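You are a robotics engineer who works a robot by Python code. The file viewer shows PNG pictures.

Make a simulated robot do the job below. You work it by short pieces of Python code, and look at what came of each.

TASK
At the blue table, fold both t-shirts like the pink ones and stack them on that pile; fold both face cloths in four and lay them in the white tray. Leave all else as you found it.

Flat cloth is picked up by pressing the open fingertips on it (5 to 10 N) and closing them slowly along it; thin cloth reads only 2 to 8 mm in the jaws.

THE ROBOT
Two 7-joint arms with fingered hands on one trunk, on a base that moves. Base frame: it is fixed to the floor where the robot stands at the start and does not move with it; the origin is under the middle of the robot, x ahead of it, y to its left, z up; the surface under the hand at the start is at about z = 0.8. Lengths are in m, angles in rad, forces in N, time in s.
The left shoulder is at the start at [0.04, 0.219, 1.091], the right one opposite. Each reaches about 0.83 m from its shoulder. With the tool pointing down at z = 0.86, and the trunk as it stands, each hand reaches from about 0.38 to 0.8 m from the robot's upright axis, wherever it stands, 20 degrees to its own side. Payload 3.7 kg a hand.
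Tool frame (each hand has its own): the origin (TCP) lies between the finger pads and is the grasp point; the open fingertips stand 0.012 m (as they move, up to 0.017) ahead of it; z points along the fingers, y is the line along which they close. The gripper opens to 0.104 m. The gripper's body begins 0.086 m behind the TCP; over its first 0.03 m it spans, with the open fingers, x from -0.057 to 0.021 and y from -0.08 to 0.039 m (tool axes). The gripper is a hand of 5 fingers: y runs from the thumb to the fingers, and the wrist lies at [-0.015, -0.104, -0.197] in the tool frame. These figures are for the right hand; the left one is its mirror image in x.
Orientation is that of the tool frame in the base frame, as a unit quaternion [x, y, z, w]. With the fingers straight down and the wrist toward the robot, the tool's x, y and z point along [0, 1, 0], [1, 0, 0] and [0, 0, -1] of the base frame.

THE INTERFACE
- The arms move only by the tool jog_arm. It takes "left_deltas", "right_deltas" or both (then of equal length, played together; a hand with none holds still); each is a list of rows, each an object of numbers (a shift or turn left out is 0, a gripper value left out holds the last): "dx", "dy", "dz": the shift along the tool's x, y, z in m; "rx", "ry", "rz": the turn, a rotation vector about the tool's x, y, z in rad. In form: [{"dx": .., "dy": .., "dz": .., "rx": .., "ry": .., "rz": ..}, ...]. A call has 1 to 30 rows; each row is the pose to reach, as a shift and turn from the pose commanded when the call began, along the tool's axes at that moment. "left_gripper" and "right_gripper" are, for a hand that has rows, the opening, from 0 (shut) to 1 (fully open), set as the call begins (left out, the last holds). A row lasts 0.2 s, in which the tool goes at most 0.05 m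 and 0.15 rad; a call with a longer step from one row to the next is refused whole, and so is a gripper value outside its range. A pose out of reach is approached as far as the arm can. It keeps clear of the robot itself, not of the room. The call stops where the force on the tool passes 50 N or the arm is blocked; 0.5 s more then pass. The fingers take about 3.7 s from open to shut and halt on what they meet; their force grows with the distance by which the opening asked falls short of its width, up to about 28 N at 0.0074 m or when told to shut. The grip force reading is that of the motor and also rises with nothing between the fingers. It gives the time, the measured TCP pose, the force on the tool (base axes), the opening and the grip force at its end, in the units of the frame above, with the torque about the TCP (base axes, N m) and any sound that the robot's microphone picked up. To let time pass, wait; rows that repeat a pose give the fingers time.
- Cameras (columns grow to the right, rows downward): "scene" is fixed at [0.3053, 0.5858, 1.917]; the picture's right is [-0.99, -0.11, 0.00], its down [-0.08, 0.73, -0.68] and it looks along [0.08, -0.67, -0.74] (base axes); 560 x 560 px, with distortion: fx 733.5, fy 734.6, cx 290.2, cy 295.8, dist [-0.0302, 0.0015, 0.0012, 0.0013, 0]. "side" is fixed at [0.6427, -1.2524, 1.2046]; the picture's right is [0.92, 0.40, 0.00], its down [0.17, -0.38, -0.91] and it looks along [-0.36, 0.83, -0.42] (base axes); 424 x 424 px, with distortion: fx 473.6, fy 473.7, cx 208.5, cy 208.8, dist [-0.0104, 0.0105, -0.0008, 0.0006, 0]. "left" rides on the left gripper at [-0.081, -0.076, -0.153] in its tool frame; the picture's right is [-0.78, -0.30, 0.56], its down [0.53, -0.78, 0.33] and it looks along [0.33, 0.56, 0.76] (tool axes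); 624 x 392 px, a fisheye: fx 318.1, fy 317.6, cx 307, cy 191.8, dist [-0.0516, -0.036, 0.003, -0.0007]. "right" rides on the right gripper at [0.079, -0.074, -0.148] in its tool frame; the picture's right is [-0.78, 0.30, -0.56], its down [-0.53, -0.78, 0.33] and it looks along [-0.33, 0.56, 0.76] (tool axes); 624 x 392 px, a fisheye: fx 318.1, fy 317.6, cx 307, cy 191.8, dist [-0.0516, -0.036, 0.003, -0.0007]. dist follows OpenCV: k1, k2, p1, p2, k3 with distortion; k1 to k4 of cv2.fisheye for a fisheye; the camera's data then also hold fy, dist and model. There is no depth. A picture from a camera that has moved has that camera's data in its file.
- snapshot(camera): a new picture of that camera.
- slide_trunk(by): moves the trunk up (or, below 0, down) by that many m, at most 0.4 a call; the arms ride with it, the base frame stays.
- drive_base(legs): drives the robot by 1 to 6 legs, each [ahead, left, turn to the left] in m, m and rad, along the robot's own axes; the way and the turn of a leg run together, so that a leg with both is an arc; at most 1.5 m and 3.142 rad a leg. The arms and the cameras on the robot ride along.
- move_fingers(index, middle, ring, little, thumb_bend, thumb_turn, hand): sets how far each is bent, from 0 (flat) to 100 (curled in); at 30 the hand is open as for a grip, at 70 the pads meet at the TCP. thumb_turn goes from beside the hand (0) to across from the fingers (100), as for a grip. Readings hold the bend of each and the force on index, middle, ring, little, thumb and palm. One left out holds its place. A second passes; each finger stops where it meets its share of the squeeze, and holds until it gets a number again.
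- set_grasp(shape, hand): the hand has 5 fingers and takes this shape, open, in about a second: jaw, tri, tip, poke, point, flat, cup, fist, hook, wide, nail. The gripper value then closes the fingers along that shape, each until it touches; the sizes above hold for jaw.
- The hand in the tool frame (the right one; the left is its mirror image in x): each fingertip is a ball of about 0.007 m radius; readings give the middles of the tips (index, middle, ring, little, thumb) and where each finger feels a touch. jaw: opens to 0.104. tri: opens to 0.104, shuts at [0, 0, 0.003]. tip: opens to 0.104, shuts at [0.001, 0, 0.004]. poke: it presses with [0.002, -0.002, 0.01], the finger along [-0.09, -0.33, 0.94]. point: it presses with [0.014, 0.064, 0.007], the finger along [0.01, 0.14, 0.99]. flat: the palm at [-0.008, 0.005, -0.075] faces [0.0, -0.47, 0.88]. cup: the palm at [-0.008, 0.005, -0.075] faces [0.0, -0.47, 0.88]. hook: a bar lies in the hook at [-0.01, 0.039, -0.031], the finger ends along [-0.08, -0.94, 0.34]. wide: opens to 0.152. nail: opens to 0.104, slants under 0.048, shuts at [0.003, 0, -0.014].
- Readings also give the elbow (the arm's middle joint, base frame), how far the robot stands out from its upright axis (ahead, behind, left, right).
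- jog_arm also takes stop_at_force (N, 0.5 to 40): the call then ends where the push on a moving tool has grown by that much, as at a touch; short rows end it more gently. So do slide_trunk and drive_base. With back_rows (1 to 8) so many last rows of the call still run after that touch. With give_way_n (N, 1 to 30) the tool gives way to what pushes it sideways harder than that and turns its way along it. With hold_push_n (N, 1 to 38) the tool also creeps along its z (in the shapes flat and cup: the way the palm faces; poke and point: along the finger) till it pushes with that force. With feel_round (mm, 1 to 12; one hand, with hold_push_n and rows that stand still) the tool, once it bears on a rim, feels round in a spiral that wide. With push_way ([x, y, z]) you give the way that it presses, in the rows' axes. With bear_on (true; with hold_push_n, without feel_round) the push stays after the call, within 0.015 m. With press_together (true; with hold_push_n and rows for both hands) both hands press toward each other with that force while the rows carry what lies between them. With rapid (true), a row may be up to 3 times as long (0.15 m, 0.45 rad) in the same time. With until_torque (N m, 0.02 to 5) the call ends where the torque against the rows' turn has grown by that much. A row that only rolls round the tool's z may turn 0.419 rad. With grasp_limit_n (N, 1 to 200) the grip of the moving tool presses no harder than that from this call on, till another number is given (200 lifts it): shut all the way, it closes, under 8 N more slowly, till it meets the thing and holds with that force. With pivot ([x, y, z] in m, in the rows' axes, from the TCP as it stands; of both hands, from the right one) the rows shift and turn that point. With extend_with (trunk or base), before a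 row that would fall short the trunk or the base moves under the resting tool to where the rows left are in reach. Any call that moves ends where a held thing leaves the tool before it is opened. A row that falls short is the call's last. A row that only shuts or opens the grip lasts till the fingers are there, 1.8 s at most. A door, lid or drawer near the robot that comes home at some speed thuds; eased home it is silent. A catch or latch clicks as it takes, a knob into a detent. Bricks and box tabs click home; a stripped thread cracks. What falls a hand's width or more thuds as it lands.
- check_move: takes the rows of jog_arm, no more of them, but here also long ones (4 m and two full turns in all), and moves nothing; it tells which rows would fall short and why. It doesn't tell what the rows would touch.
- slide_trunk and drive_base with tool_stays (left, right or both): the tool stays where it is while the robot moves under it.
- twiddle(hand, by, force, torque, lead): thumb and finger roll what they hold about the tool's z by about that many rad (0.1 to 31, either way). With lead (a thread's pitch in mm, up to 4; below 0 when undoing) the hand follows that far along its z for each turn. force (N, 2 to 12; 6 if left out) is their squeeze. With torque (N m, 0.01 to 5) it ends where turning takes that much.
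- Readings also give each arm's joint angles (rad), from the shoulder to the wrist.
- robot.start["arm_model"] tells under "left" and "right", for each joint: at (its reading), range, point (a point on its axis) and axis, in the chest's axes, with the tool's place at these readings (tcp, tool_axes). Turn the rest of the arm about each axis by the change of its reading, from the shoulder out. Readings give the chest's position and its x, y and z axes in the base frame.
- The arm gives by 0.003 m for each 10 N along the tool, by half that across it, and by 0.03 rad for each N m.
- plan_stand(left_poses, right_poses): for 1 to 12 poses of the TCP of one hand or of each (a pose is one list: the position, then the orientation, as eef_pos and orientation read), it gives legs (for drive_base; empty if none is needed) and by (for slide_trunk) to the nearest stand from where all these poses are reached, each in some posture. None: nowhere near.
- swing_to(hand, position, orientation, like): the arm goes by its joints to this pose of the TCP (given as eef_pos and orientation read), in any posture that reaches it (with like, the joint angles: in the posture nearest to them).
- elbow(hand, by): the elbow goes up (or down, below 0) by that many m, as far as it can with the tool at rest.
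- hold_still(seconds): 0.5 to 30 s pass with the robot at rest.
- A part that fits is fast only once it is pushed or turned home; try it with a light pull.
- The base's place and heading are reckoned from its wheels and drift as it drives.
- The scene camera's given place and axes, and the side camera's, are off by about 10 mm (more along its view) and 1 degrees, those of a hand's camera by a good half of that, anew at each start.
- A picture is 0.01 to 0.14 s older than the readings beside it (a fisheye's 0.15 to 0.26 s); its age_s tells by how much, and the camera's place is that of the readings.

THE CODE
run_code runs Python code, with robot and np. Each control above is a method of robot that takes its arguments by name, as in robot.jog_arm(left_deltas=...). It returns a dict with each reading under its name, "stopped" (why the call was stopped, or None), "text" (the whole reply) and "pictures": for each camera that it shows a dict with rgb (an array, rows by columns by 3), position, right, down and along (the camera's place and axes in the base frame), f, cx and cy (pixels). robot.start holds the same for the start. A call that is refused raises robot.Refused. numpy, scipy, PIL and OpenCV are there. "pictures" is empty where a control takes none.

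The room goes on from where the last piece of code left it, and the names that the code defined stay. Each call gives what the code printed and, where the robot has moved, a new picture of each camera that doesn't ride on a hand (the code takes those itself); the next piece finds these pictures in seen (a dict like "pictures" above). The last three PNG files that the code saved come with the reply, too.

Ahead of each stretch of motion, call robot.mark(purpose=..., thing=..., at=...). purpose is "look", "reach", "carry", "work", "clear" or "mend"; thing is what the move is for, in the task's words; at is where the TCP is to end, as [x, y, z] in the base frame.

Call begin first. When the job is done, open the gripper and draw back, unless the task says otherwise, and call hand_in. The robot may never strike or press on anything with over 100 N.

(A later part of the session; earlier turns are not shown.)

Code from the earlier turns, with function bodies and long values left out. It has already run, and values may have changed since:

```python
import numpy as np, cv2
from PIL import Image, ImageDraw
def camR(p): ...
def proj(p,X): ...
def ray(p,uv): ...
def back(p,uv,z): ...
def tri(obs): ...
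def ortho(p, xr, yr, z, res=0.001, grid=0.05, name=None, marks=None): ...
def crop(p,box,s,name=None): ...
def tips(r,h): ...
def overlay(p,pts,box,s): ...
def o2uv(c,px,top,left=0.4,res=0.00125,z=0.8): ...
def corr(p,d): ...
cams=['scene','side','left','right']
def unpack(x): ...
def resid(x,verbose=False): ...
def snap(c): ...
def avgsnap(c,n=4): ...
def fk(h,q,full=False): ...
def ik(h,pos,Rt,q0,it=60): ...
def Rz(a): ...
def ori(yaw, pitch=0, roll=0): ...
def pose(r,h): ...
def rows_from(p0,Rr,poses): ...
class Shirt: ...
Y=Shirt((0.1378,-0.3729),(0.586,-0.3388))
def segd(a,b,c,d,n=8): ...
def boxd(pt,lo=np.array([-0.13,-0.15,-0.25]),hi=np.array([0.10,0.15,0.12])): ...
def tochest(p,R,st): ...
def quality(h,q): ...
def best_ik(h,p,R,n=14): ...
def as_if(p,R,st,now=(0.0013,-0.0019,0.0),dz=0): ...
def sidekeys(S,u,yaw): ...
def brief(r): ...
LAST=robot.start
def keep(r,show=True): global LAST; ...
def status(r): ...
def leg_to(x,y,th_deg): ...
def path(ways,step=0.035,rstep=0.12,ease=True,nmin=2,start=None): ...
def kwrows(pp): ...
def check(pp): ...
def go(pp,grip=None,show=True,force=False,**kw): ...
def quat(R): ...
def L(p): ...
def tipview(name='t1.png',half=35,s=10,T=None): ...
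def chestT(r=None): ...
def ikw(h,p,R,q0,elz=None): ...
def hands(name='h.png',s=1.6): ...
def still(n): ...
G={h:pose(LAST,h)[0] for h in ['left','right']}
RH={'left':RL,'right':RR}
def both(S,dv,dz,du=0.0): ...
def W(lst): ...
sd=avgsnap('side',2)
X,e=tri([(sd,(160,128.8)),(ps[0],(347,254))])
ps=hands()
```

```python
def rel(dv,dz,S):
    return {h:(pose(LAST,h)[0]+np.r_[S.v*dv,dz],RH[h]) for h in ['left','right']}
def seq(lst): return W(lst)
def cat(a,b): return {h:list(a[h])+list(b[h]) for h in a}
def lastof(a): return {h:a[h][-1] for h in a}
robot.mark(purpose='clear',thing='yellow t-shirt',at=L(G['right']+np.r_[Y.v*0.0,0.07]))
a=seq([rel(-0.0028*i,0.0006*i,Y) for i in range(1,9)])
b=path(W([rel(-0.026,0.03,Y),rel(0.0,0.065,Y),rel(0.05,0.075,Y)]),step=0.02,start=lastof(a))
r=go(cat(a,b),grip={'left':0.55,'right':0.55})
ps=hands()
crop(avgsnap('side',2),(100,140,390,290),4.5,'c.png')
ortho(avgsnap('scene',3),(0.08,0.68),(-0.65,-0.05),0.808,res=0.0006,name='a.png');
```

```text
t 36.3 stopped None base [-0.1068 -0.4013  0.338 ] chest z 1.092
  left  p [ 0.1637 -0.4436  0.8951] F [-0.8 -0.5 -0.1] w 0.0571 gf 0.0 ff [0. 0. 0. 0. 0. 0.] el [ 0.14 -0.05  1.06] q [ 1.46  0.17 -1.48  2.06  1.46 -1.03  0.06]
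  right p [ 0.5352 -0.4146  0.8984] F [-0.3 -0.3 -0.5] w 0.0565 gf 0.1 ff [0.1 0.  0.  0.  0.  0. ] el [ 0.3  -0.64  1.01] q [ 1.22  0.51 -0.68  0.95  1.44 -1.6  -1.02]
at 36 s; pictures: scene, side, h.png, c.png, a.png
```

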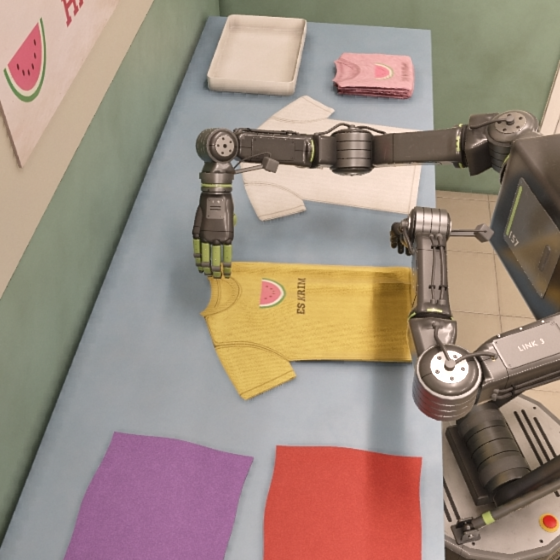

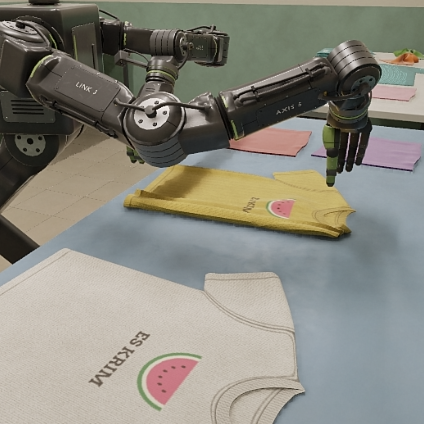

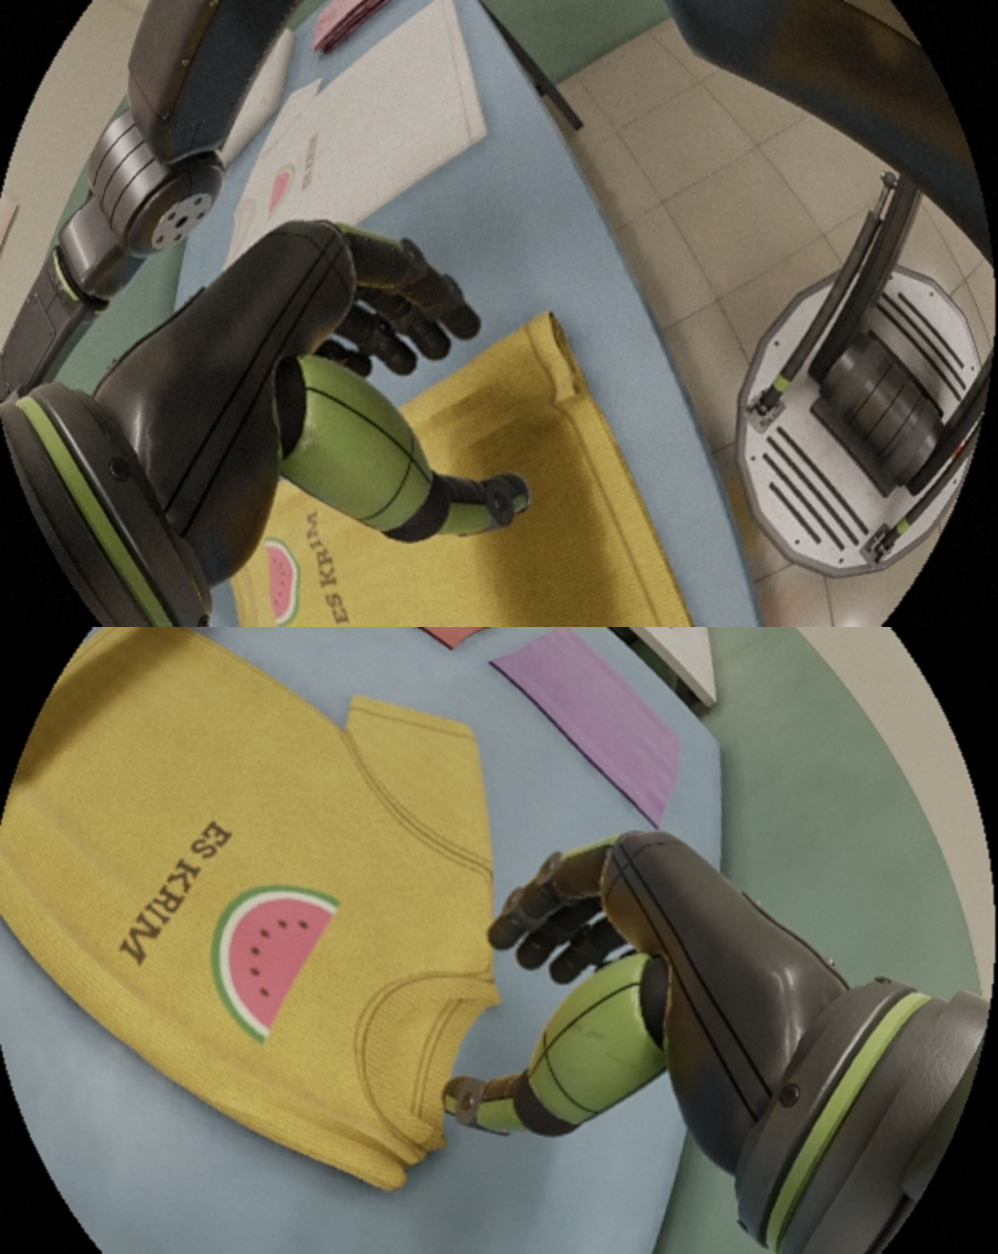

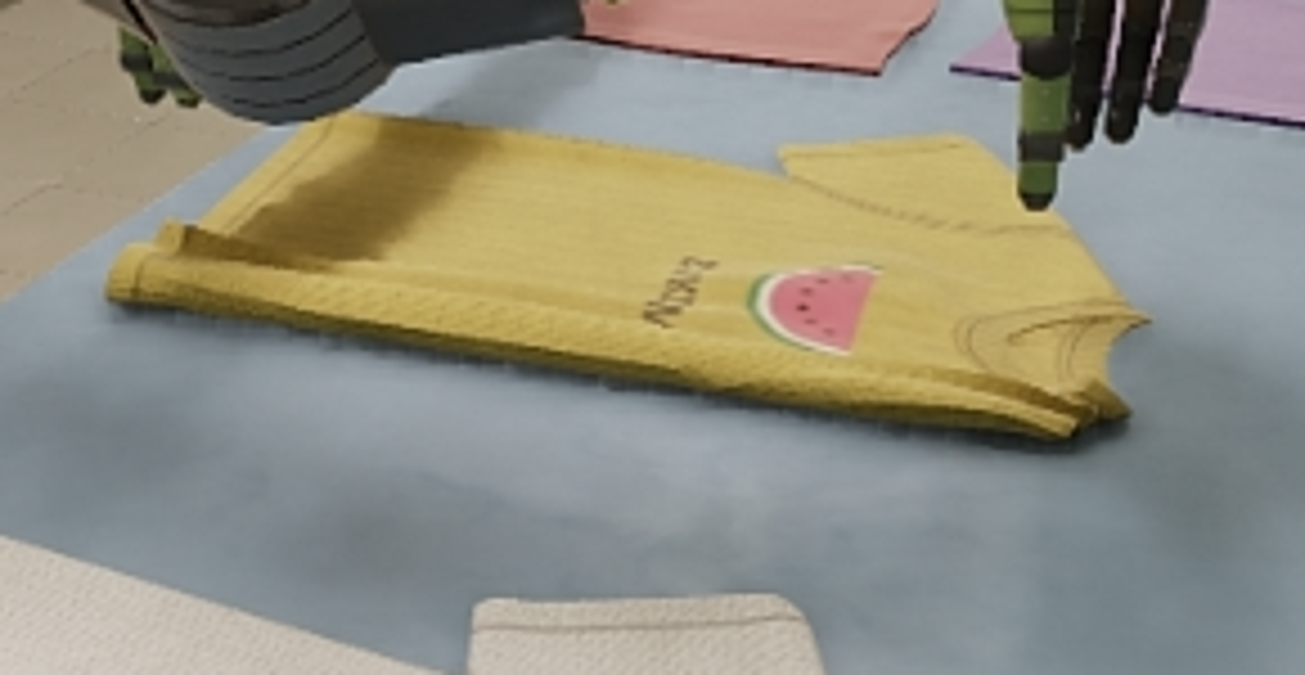

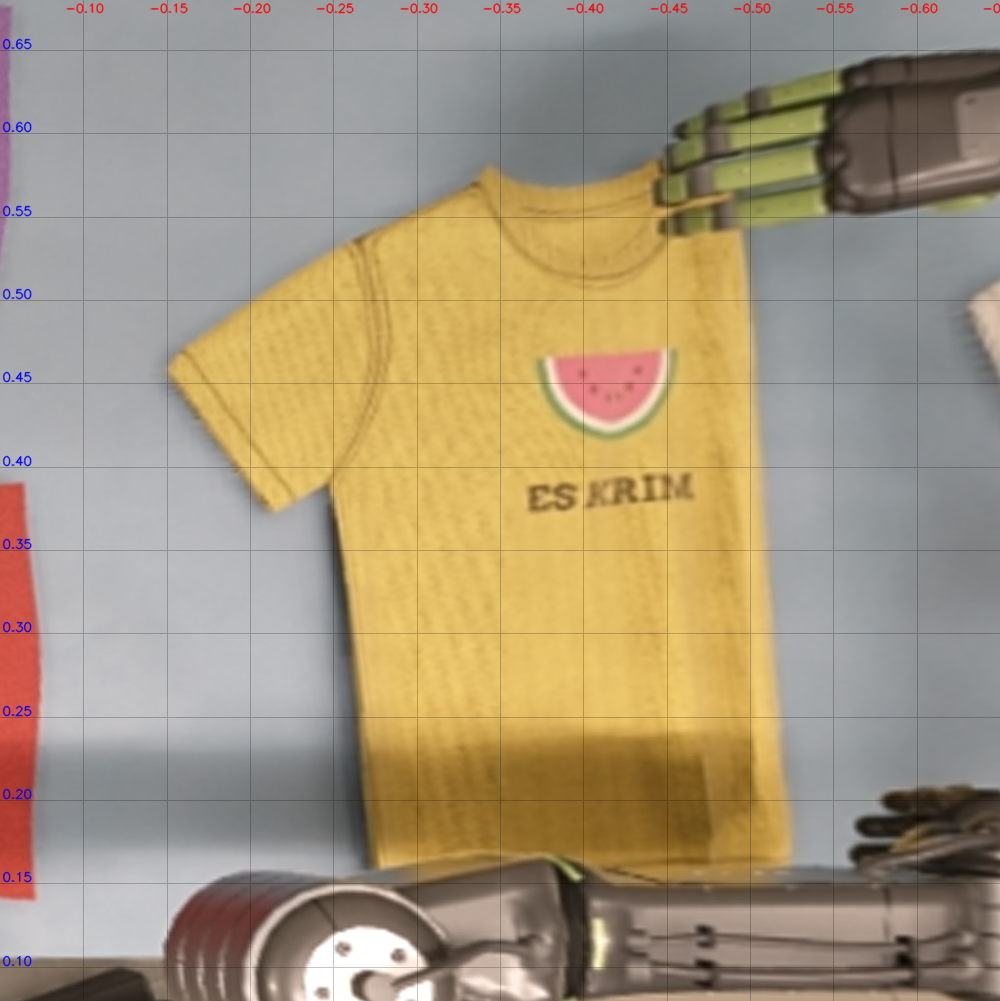

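```python
def sortho(p,S,ur,vr,z,res=0.0008,grid=0.02,lab=2):
    us=np.arange(ur[1],ur[0],-res); vs=np.arange(vr[1],vr[0],-res); V,U=np.meshgrid(vs,us)
    X=S.o+U[...,None]*S.u+V[...,None]*S.v
    uv=proj(p,np.concatenate([X,np.full_like(U,z)[...,None]],-1)).astype(np.float32)
    im=cv2.remap(np.ascontiguousarray(p['rgb']),uv[...,0],uv[...,1],cv2.INTER_CUBIC); ov=im.copy()
    gu=np.arange(np.ceil(ur[0]/grid),ur[1]/grid).astype(int); gv=np.arange(np.ceil(vr[0]/grid),vr[1]/grid).astype(int)
    for i in gu: y=int(round((ur[1]-i*grid)/res)); cv2.line(ov,(0,y),(im.shape[1],y),(0,0,0),1)
    for i in gv: x=int(round((vr[1]-i*grid)/res)); cv2.line(ov,(x,0),(x,im.shape[0]),(0,0,0),1)
    im=cv2.addWeighted(ov,0.16,im,0.84,0)
    for i in gu:
        if i%lab==0: cv2.putText(im,'%.2f'%(i*grid),(1,int(round((ur[1]-i*grid)/res))+4),0,0.38,(0,0,255),1,cv2.LINE_AA)
    for i in gv:
        if i%lab==0: cv2.putText(im,'%.2f'%(i*grid),(int(round((vr[1]-i*grid)/res))-16,11),0,0.36,(255,0,0),1,cv2.LINE_AA)
    return im
def four(S,ur,vr,z,name='a.png',res=0.0008,cs=cams):
    global V4
    V4={c:avgsnap(c,3) for c in cs}
    ims=[sortho(V4[c],S,ur,vr,z,res) for c in cs]
    im=np.vstack([np.hstack(ims[:2]),np.hstack(ims[2:])]) if len(ims)==4 else np.hstack(ims)
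    Image.fromarray(im).save(name)
four(Y,(-0.03,0.48),(-0.22,0.26),0.808)
```

```text
at 36 s; pictures: a.png
```

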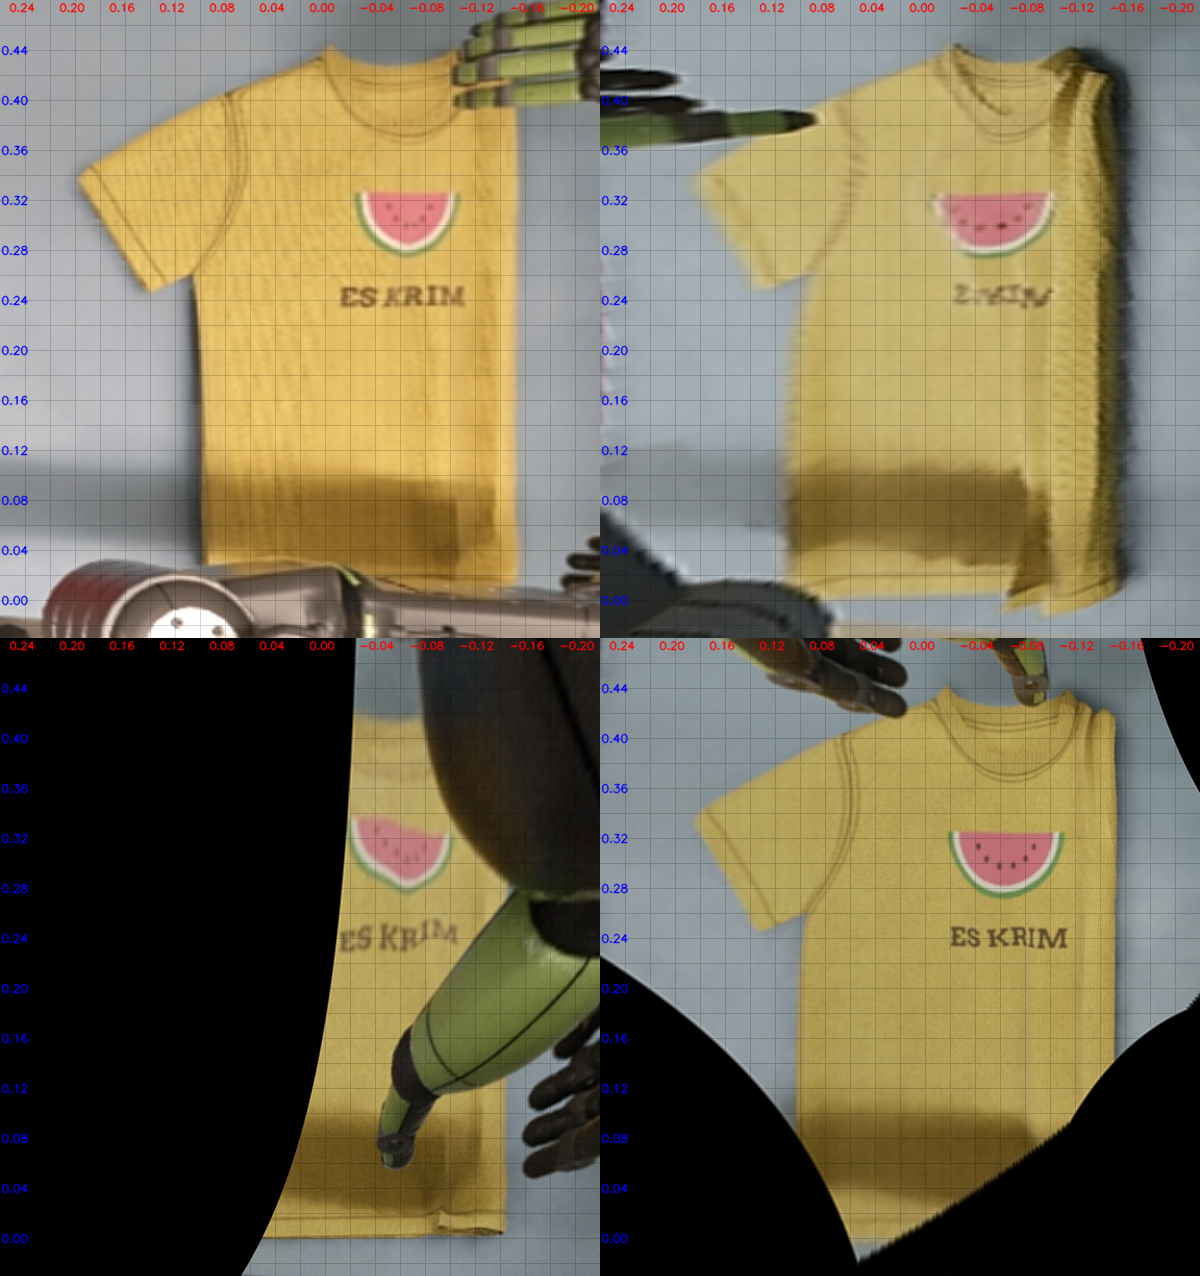

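```python
def shift_rows(h,vec,n,extra=1):
    p,R=pose(LAST,h); d=R.T@np.asarray(vec)
    return [dict(dx=float(d[0]*min(1,i/n)),dy=float(d[1]*min(1,i/n)),dz=0.0) for i in range(1,n+1+extra)]
def press(hs=('left','right'),n=6,f=7):
    r=keep(robot.jog_arm(**{h+'_deltas':still(n) for h in hs},hold_push_n=f),False)
    k=0
    while min(r[h+'_ft_force'][2] for h in hs)<f-2.5 and k<3 and not r['stopped']:
        r=keep(robot.jog_arm(**{h+'_deltas':still(3) for h in hs},hold_push_n=f),False); k+=1
    status(r); print({h:r[h+'_moment'] for h in hs}); return r
def pinch(vec,hs=('left','right'),n=10,f=7):
    kw={}
    for h in hs: kw[h+'_deltas']=shift_rows(h,vec[h] if isinstance(vec,dict) else vec,n); kw[h+'_gripper']=0.0
    return keep(robot.jog_arm(**kw,hold_push_n=f))
v2=0.028
tg={'left':Y.p(0.021,v2,0.823),'right':Y.p(0.387,v2,0.826)}
robot.mark(purpose='reach',thing='yellow t-shirt, shoulder and hem on the left fold line',at=L(tg['right']-[0,0,0.011]))
r=go(path({h:[(tg[h]+np.r_[-Y.v*0.012,0.035],RH[h]),(tg[h],RH[h])] for h in tg},step=0.025))
r=press(n=6)
ps=hands()
```

```text
t 38.9 stopped None base [-0.1068 -0.4013  0.338 ] chest z 1.091
  left  p [ 0.1571 -0.3443  0.8227] F [0.  0.2 0.2] w 0.0571 gf 0.1 ff [0.1 0.1 0.  0.1 0.  0.1] el [0.07 0.04 1.02] q [ 1.32  0.51 -1.57  2.17  1.45 -0.96 -0.21]
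  right p [ 0.5211 -0.3155  0.825 ] F [ 0.1  0.  -0.1] w 0.0565 gf 0.1 ff [0.1 0.1 0.  0.  0.  0.1] el [ 0.3  -0.58  0.98] q [ 1.17  0.31 -0.77  0.84  1.37 -1.4  -1.01]
t 40.6 stopped None base [-0.1068 -0.4013  0.336 ] chest z 1.091
  left  p [ 0.1571 -0.3445  0.8115] F [0.2 0.1 8.7] w 0.0572 gf 0.1 ff [0.  0.1 0.  0.  0.1 0. ] el [0.07 0.04 1.01] q [ 1.29  0.51 -1.58  2.16  1.42 -0.95 -0.23]
  right p [ 0.5211 -0.3147  0.8141] F [-0.5 -1.3  7.2] w 0.0572 gf 0.1 ff [0.  0.  0.  0.  0.1 0. ] el [ 0.3  -0.58  0.98] q [ 1.16  0.3  -0.76  0.81  1.37 -1.38 -1.03]
{'left': [-0.16, -0.04, 0.04], 'right': [0.11, 0.04, 0.01]}
at 41 s; pictures: scene, side, h.png
```

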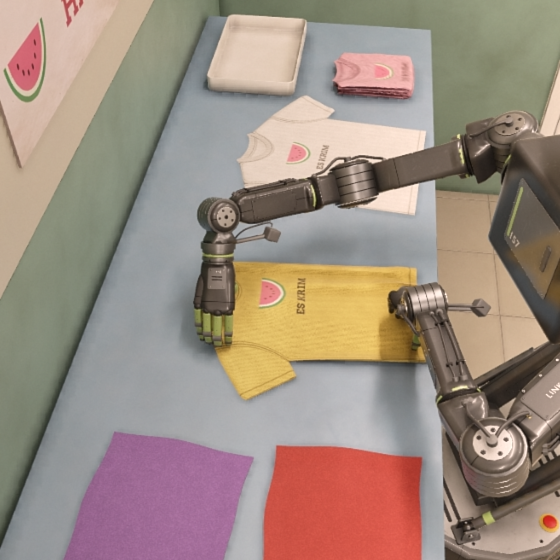

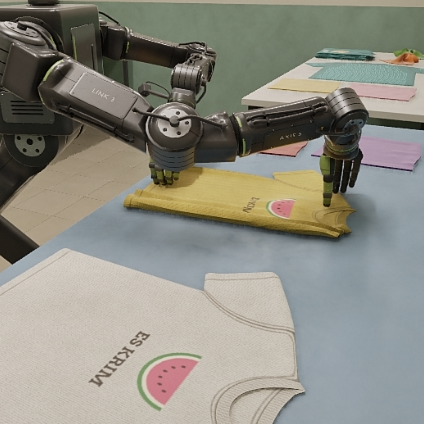

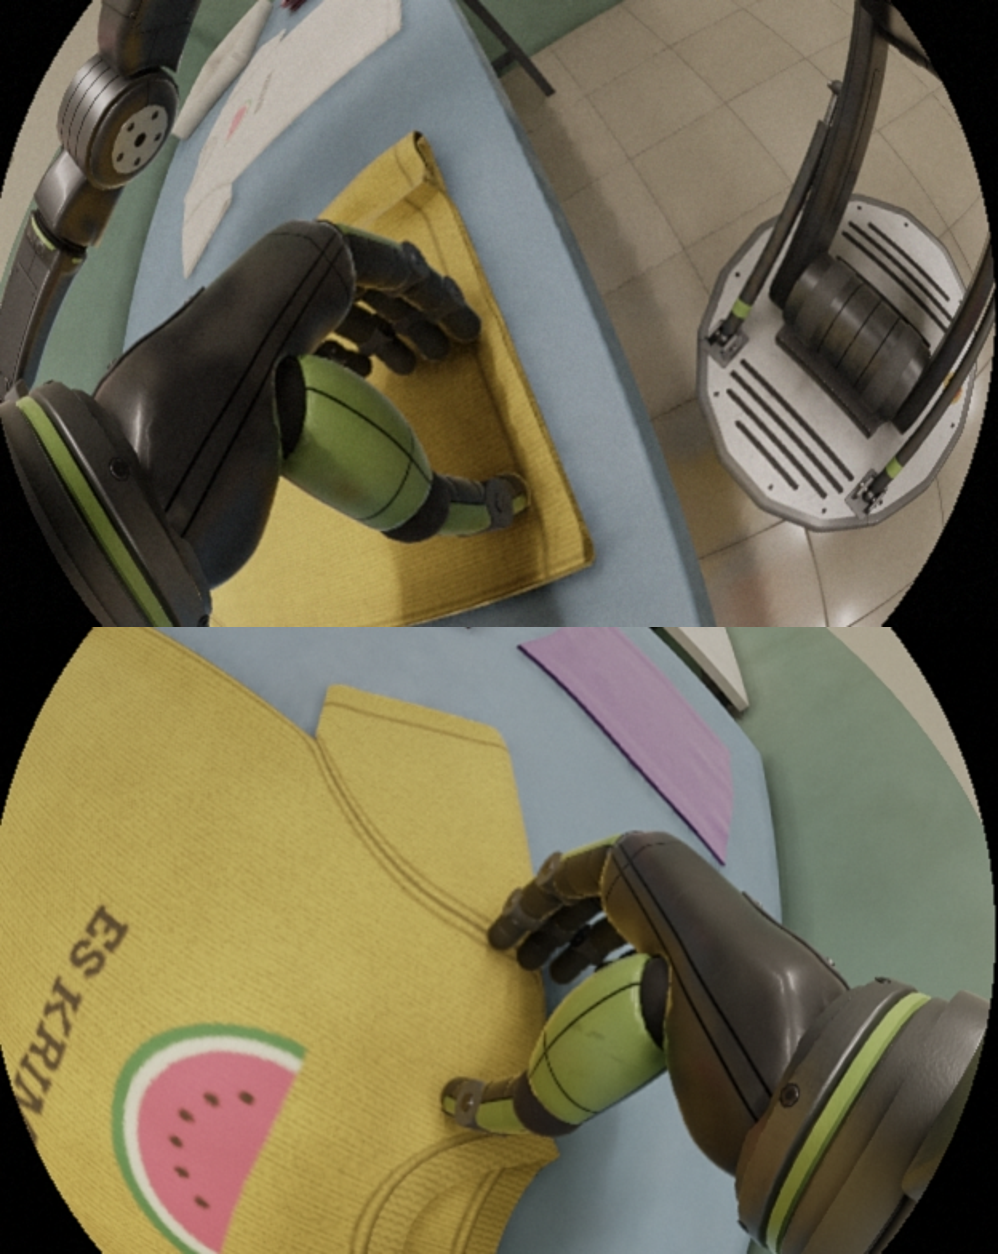

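```python
r=pinch(np.r_[-Y.v*0.026,0])
G={h:pose(LAST,h)[0] for h in ['left','right']}
print({h:Y.uv(G[h]) for h in G})
ps=hands('h0.png',1.2)
crop(avgsnap('scene',2),(170,230,450,430),4.5,'a.png');
```

```text
t 43.3 stopped None base [-0.1068 -0.4013  0.336 ] chest z 1.091
  left  p [ 0.1592 -0.3702  0.812 ] F [0.6 1.6 6.2] w 0.0000 gf 28.1 ff [0.  0.1 0.  0.1 0.  0. ] el [0.09 0.02 1.01] q [ 1.29  0.42 -1.58  2.13  1.38 -0.96 -0.16]
  right p [ 0.5234 -0.3402  0.815 ] F [-0.8  0.4  7.5] w 0.0000 gf 28.0 ff [0.  0.1 0.  0.  0.  0.1] el [ 0.3  -0.6   0.98] q [ 1.13  0.36 -0.74  0.87  1.38 -1.41 -1.05]
{'left': array([0.0215, 0.0011]), 'right': array([0.387 , 0.0034])}
at 44 s; pictures: scene, side, h0.png, a.png
```

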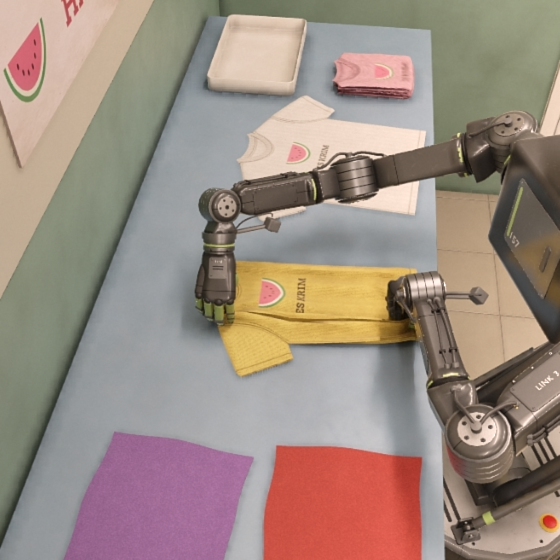

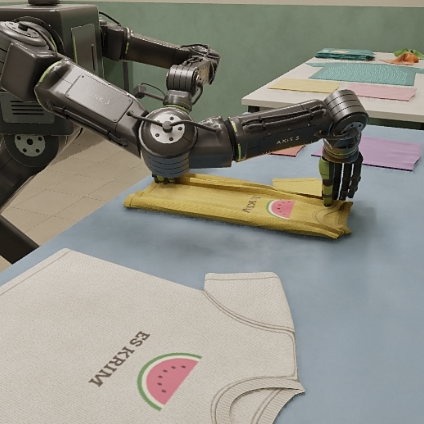

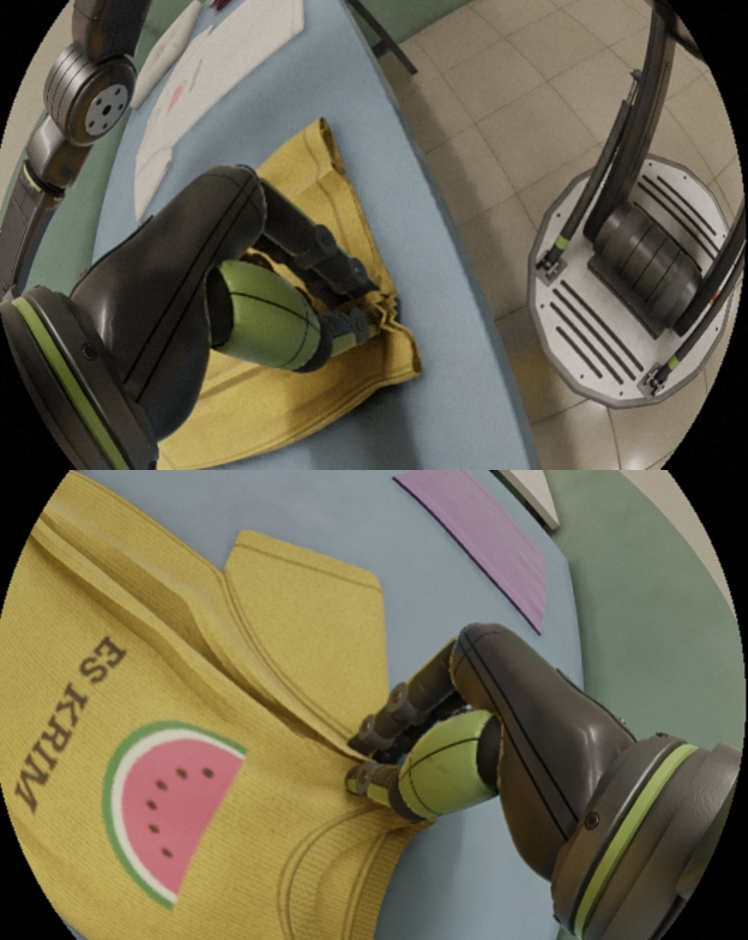

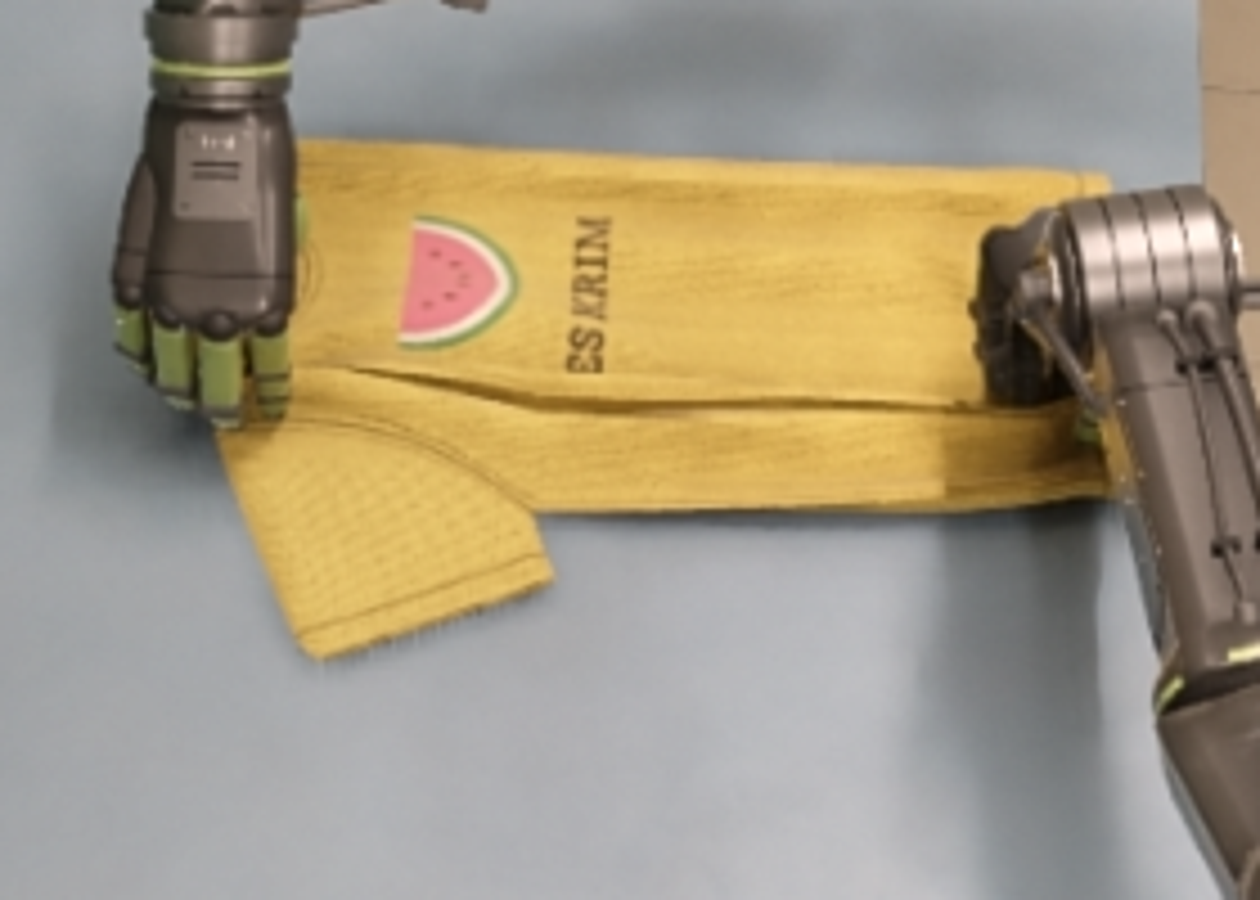

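```python
robot.mark(purpose='work',thing='yellow t-shirt, fold the left side under',at=L(G['right']))
s=-1
pp=path(W([both(Y,s*0.005,0.018),both(Y,s*0.06,0.078),both(Y,s*0.125,0.143),both(Y,s*0.155,0.153)]),step=0.018)
r=go(pp)
ps=hands('h0.png',1.4)
crop(avgsnap('scene',2),(150,170,450,380),4.5,'a.png');
```

```text
t 47.4 stopped None base [-0.1068 -0.4013  0.338 ] chest z 1.092
  left  p [ 0.1721 -0.5249  0.9616] F [-0.1 -0.1 -0.2] w 0.0000 gf 28.1 ff [0.  0.  0.1 0.  0.1 0.1] el [ 0.16 -0.13  1.13] q [ 1.69 -0.1  -1.44  1.83  1.64 -1.01  0.12]
  right p [ 0.5367 -0.4967  0.9634] F [-0.5 -0.1 -0.5] w 0.0000 gf 28.8 ff [0.1 0.  0.1 0.1 0.  0. ] el [ 0.3  -0.68  1.04] q [ 1.32  0.64 -0.62  0.93  1.5  -1.78 -1.06]
at 48 s; pictures: scene, side, h0.png, a.png
```

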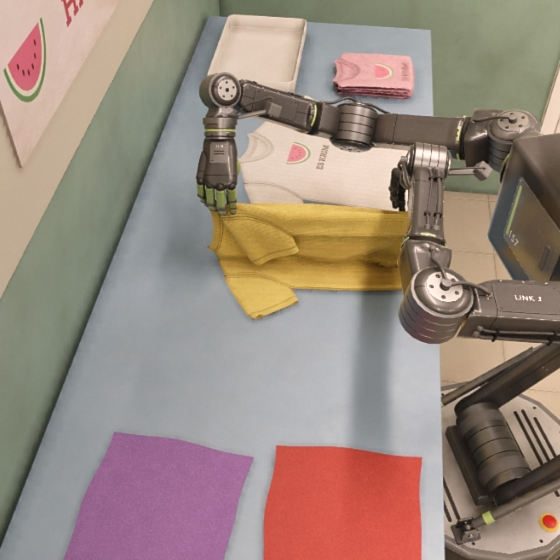

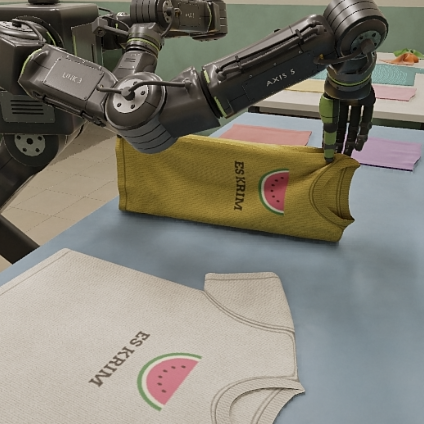

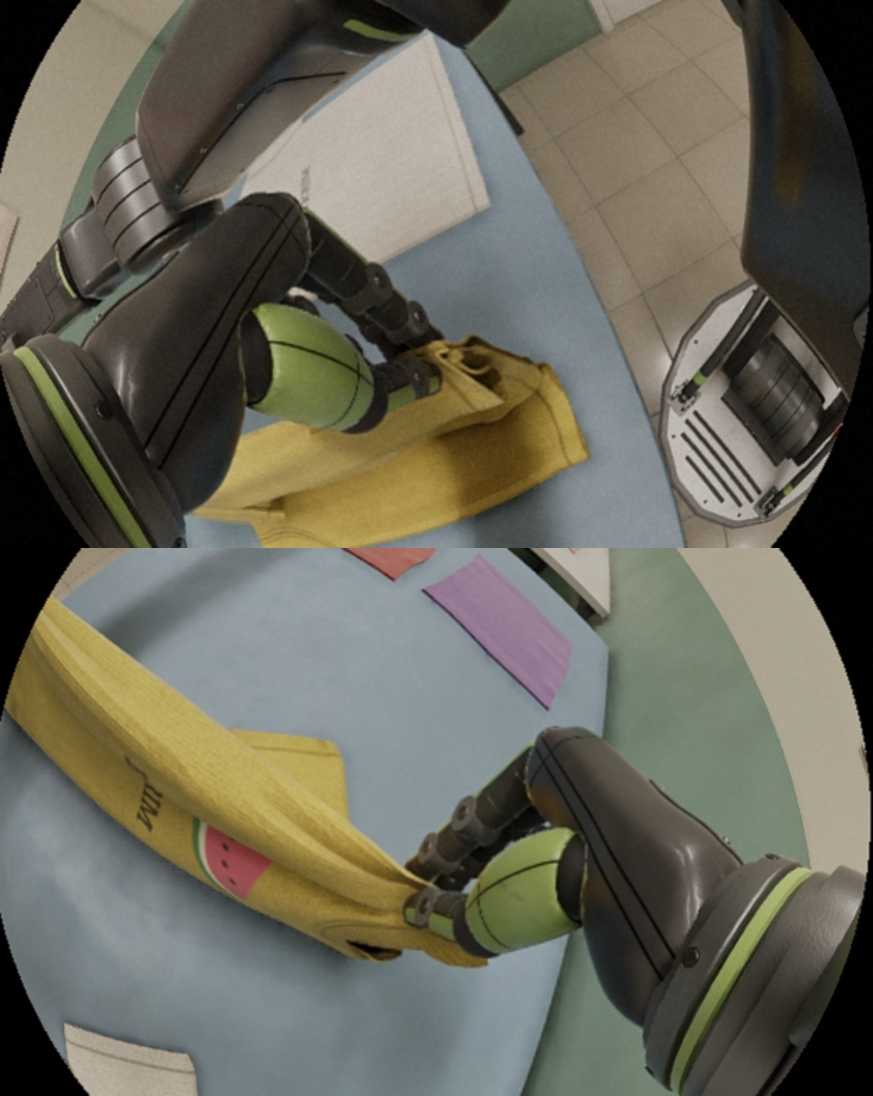

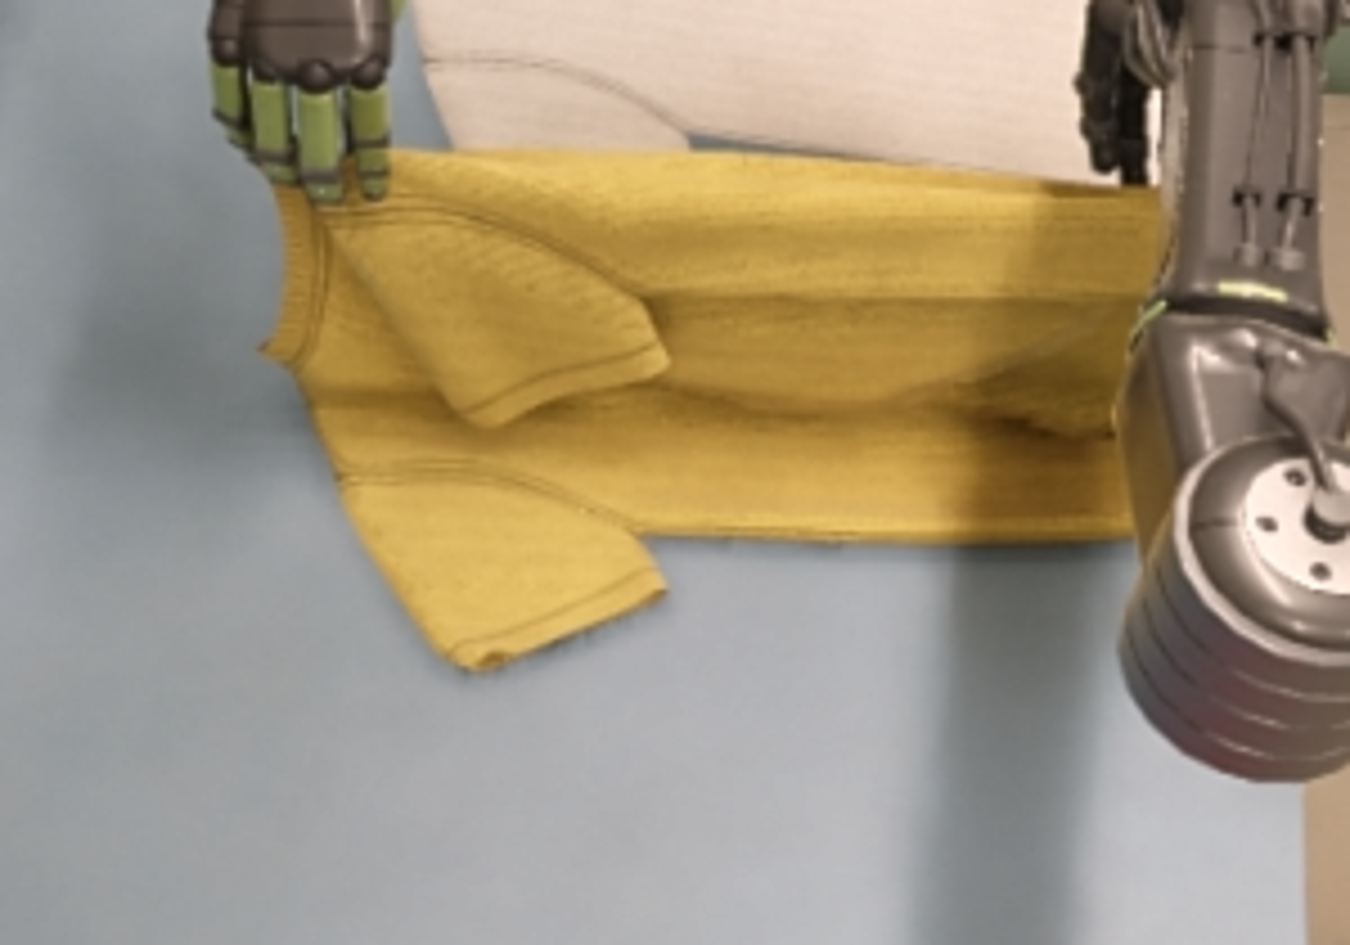

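```python
sc=avgsnap('scene',3)
def c2p(x,y,box,s): return ((x+0.5)/s-0.5+box[0],(y+0.5)/s-0.5+box[1])
B=(150,170)
for z in [0.806,0.815,0.825,0.835]: print(z,Y.uv(back(sc,c2p(490,428,B,4.5),z)))
for n,q in [('tip1',(480,672)),('seam1',(900,541)),('inner',(560,400))]: print(n,Y.uv(back(sc,c2p(*q,B,4.5),0.803)))
print({h:Y.uv(pose(LAST,h)[0]) for h in G})
a=crop(ps[0],(120,220,440,392),4); b=crop(sc,(195,195,355,330),8)
Image.fromarray(np.vstack([a,b])).save('a.png')
```

```text
0.806 [[ 0.3357 -0.1467]]
0.815 [[ 0.3349 -0.1379]]
0.825 [[ 0.334 -0.128]]
0.835 [[ 0.333  -0.1182]]
tip1 [[0.33   0.0018]]
seam1 [[ 0.1425 -0.0858]]
inner [[ 0.3038 -0.1699]]
{'left': array([ 0.0227, -0.1542]), 'right': array([ 0.3884, -0.1537])}
at 48 s; pictures: a.png
```

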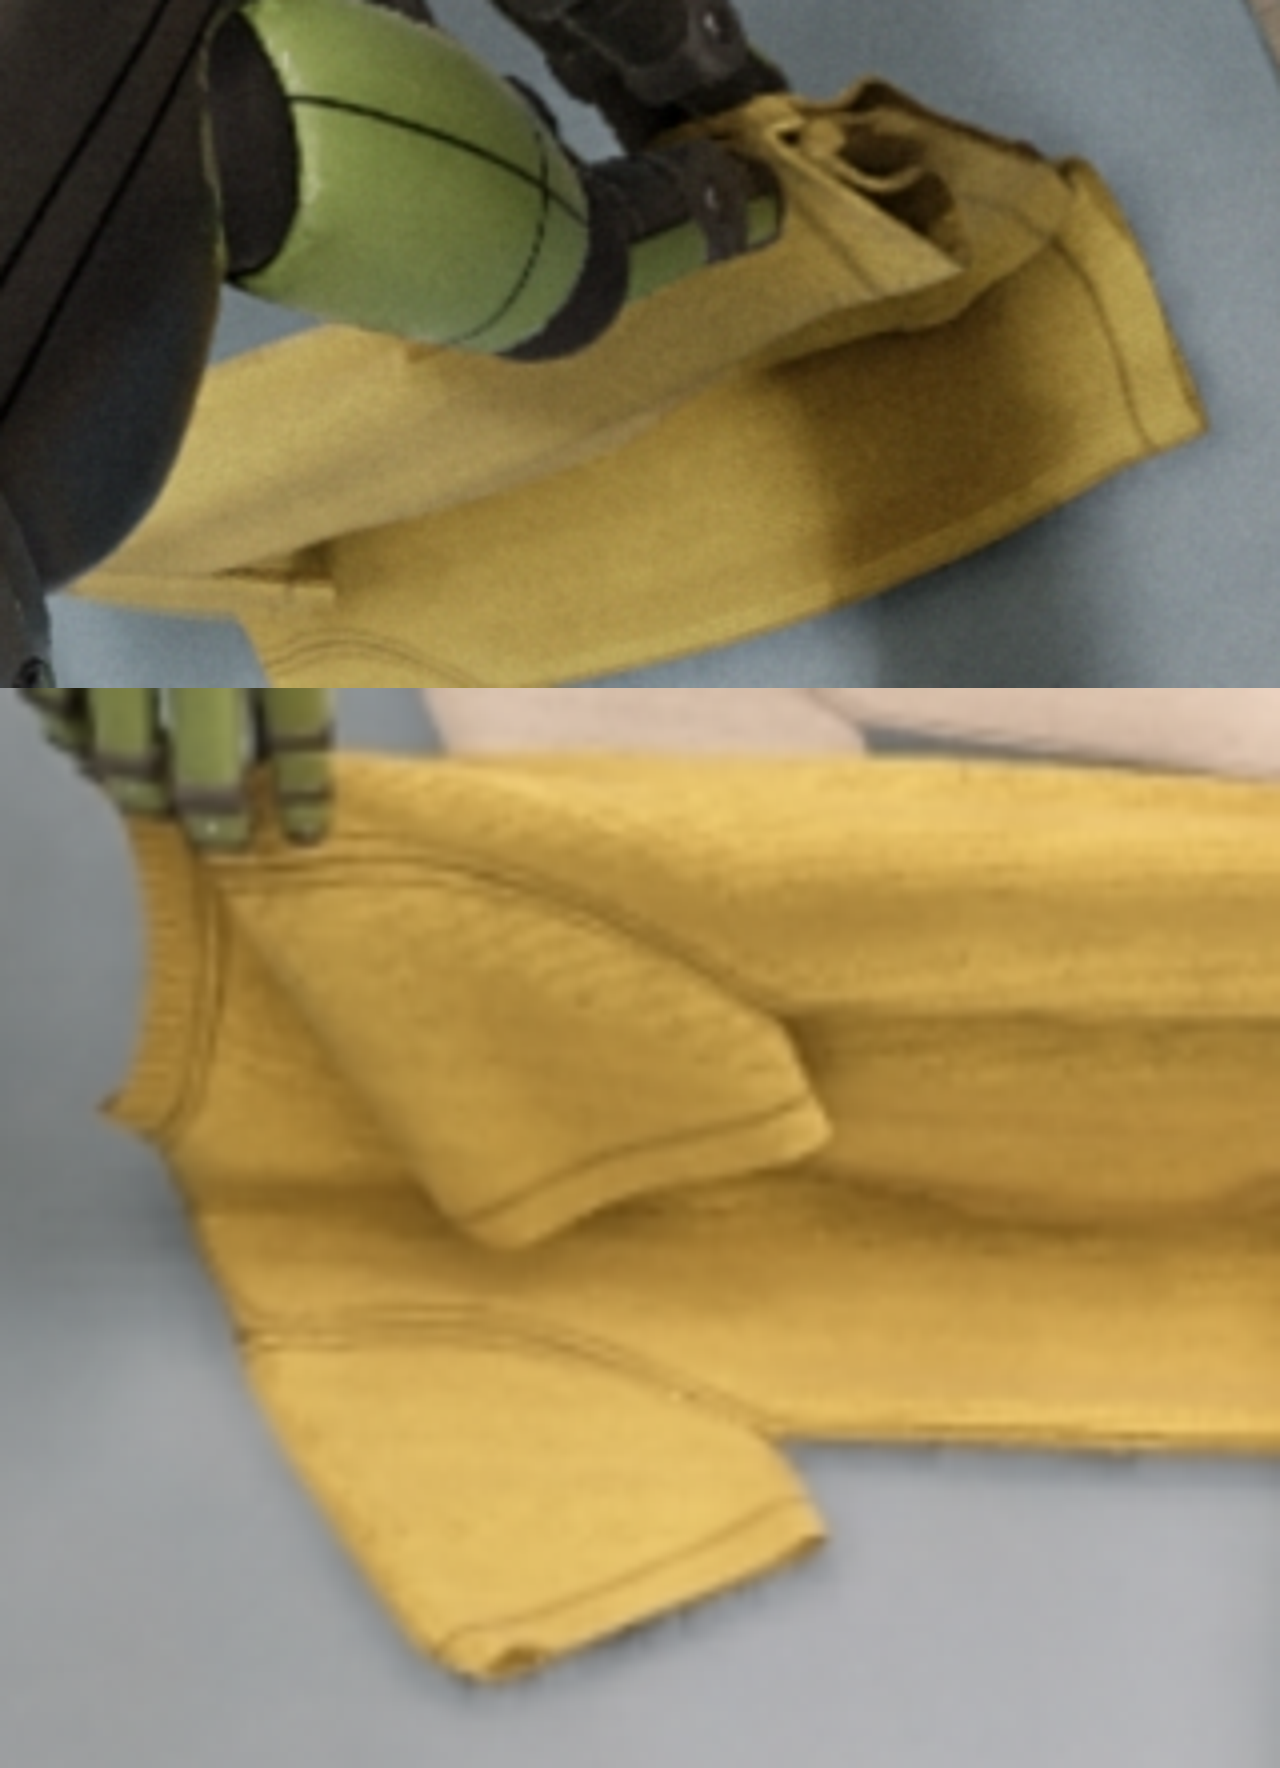

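```python
pp=path(W([both(Y,s*d,z) for d,z in [(0.151,0.130),(0.107,0.120),(0.072,0.086)]]),step=0.014)
r=go(pp)
ps=hands('h0.png',1.4)
crop(avgsnap('scene',2),(170,200,450,380),4.5,'a.png');
```

```text
t 51.2 stopped None base [-0.1068 -0.4013  0.338 ] chest z 1.090
  left  p [ 0.1634 -0.4412  0.8983] F [0.4 0.  0. ] w 0.0000 gf 27.9 ff [0. 0. 0. 0. 0. 0.] el [ 0.14 -0.04  1.1 ] q [ 1.61  0.18 -1.58  2.06  1.56 -0.91  0.06]
  right p [ 0.528  -0.4112  0.9018] F [-0.4  0.  -0.8] w 0.0000 gf 28.1 ff [0.  0.  0.1 0.1 0.  0.1] el [ 0.3  -0.65  1.01] q [ 1.22  0.52 -0.69  1.01  1.46 -1.6  -0.98]
at 51 s; pictures: scene, side, h0.png, a.png
```

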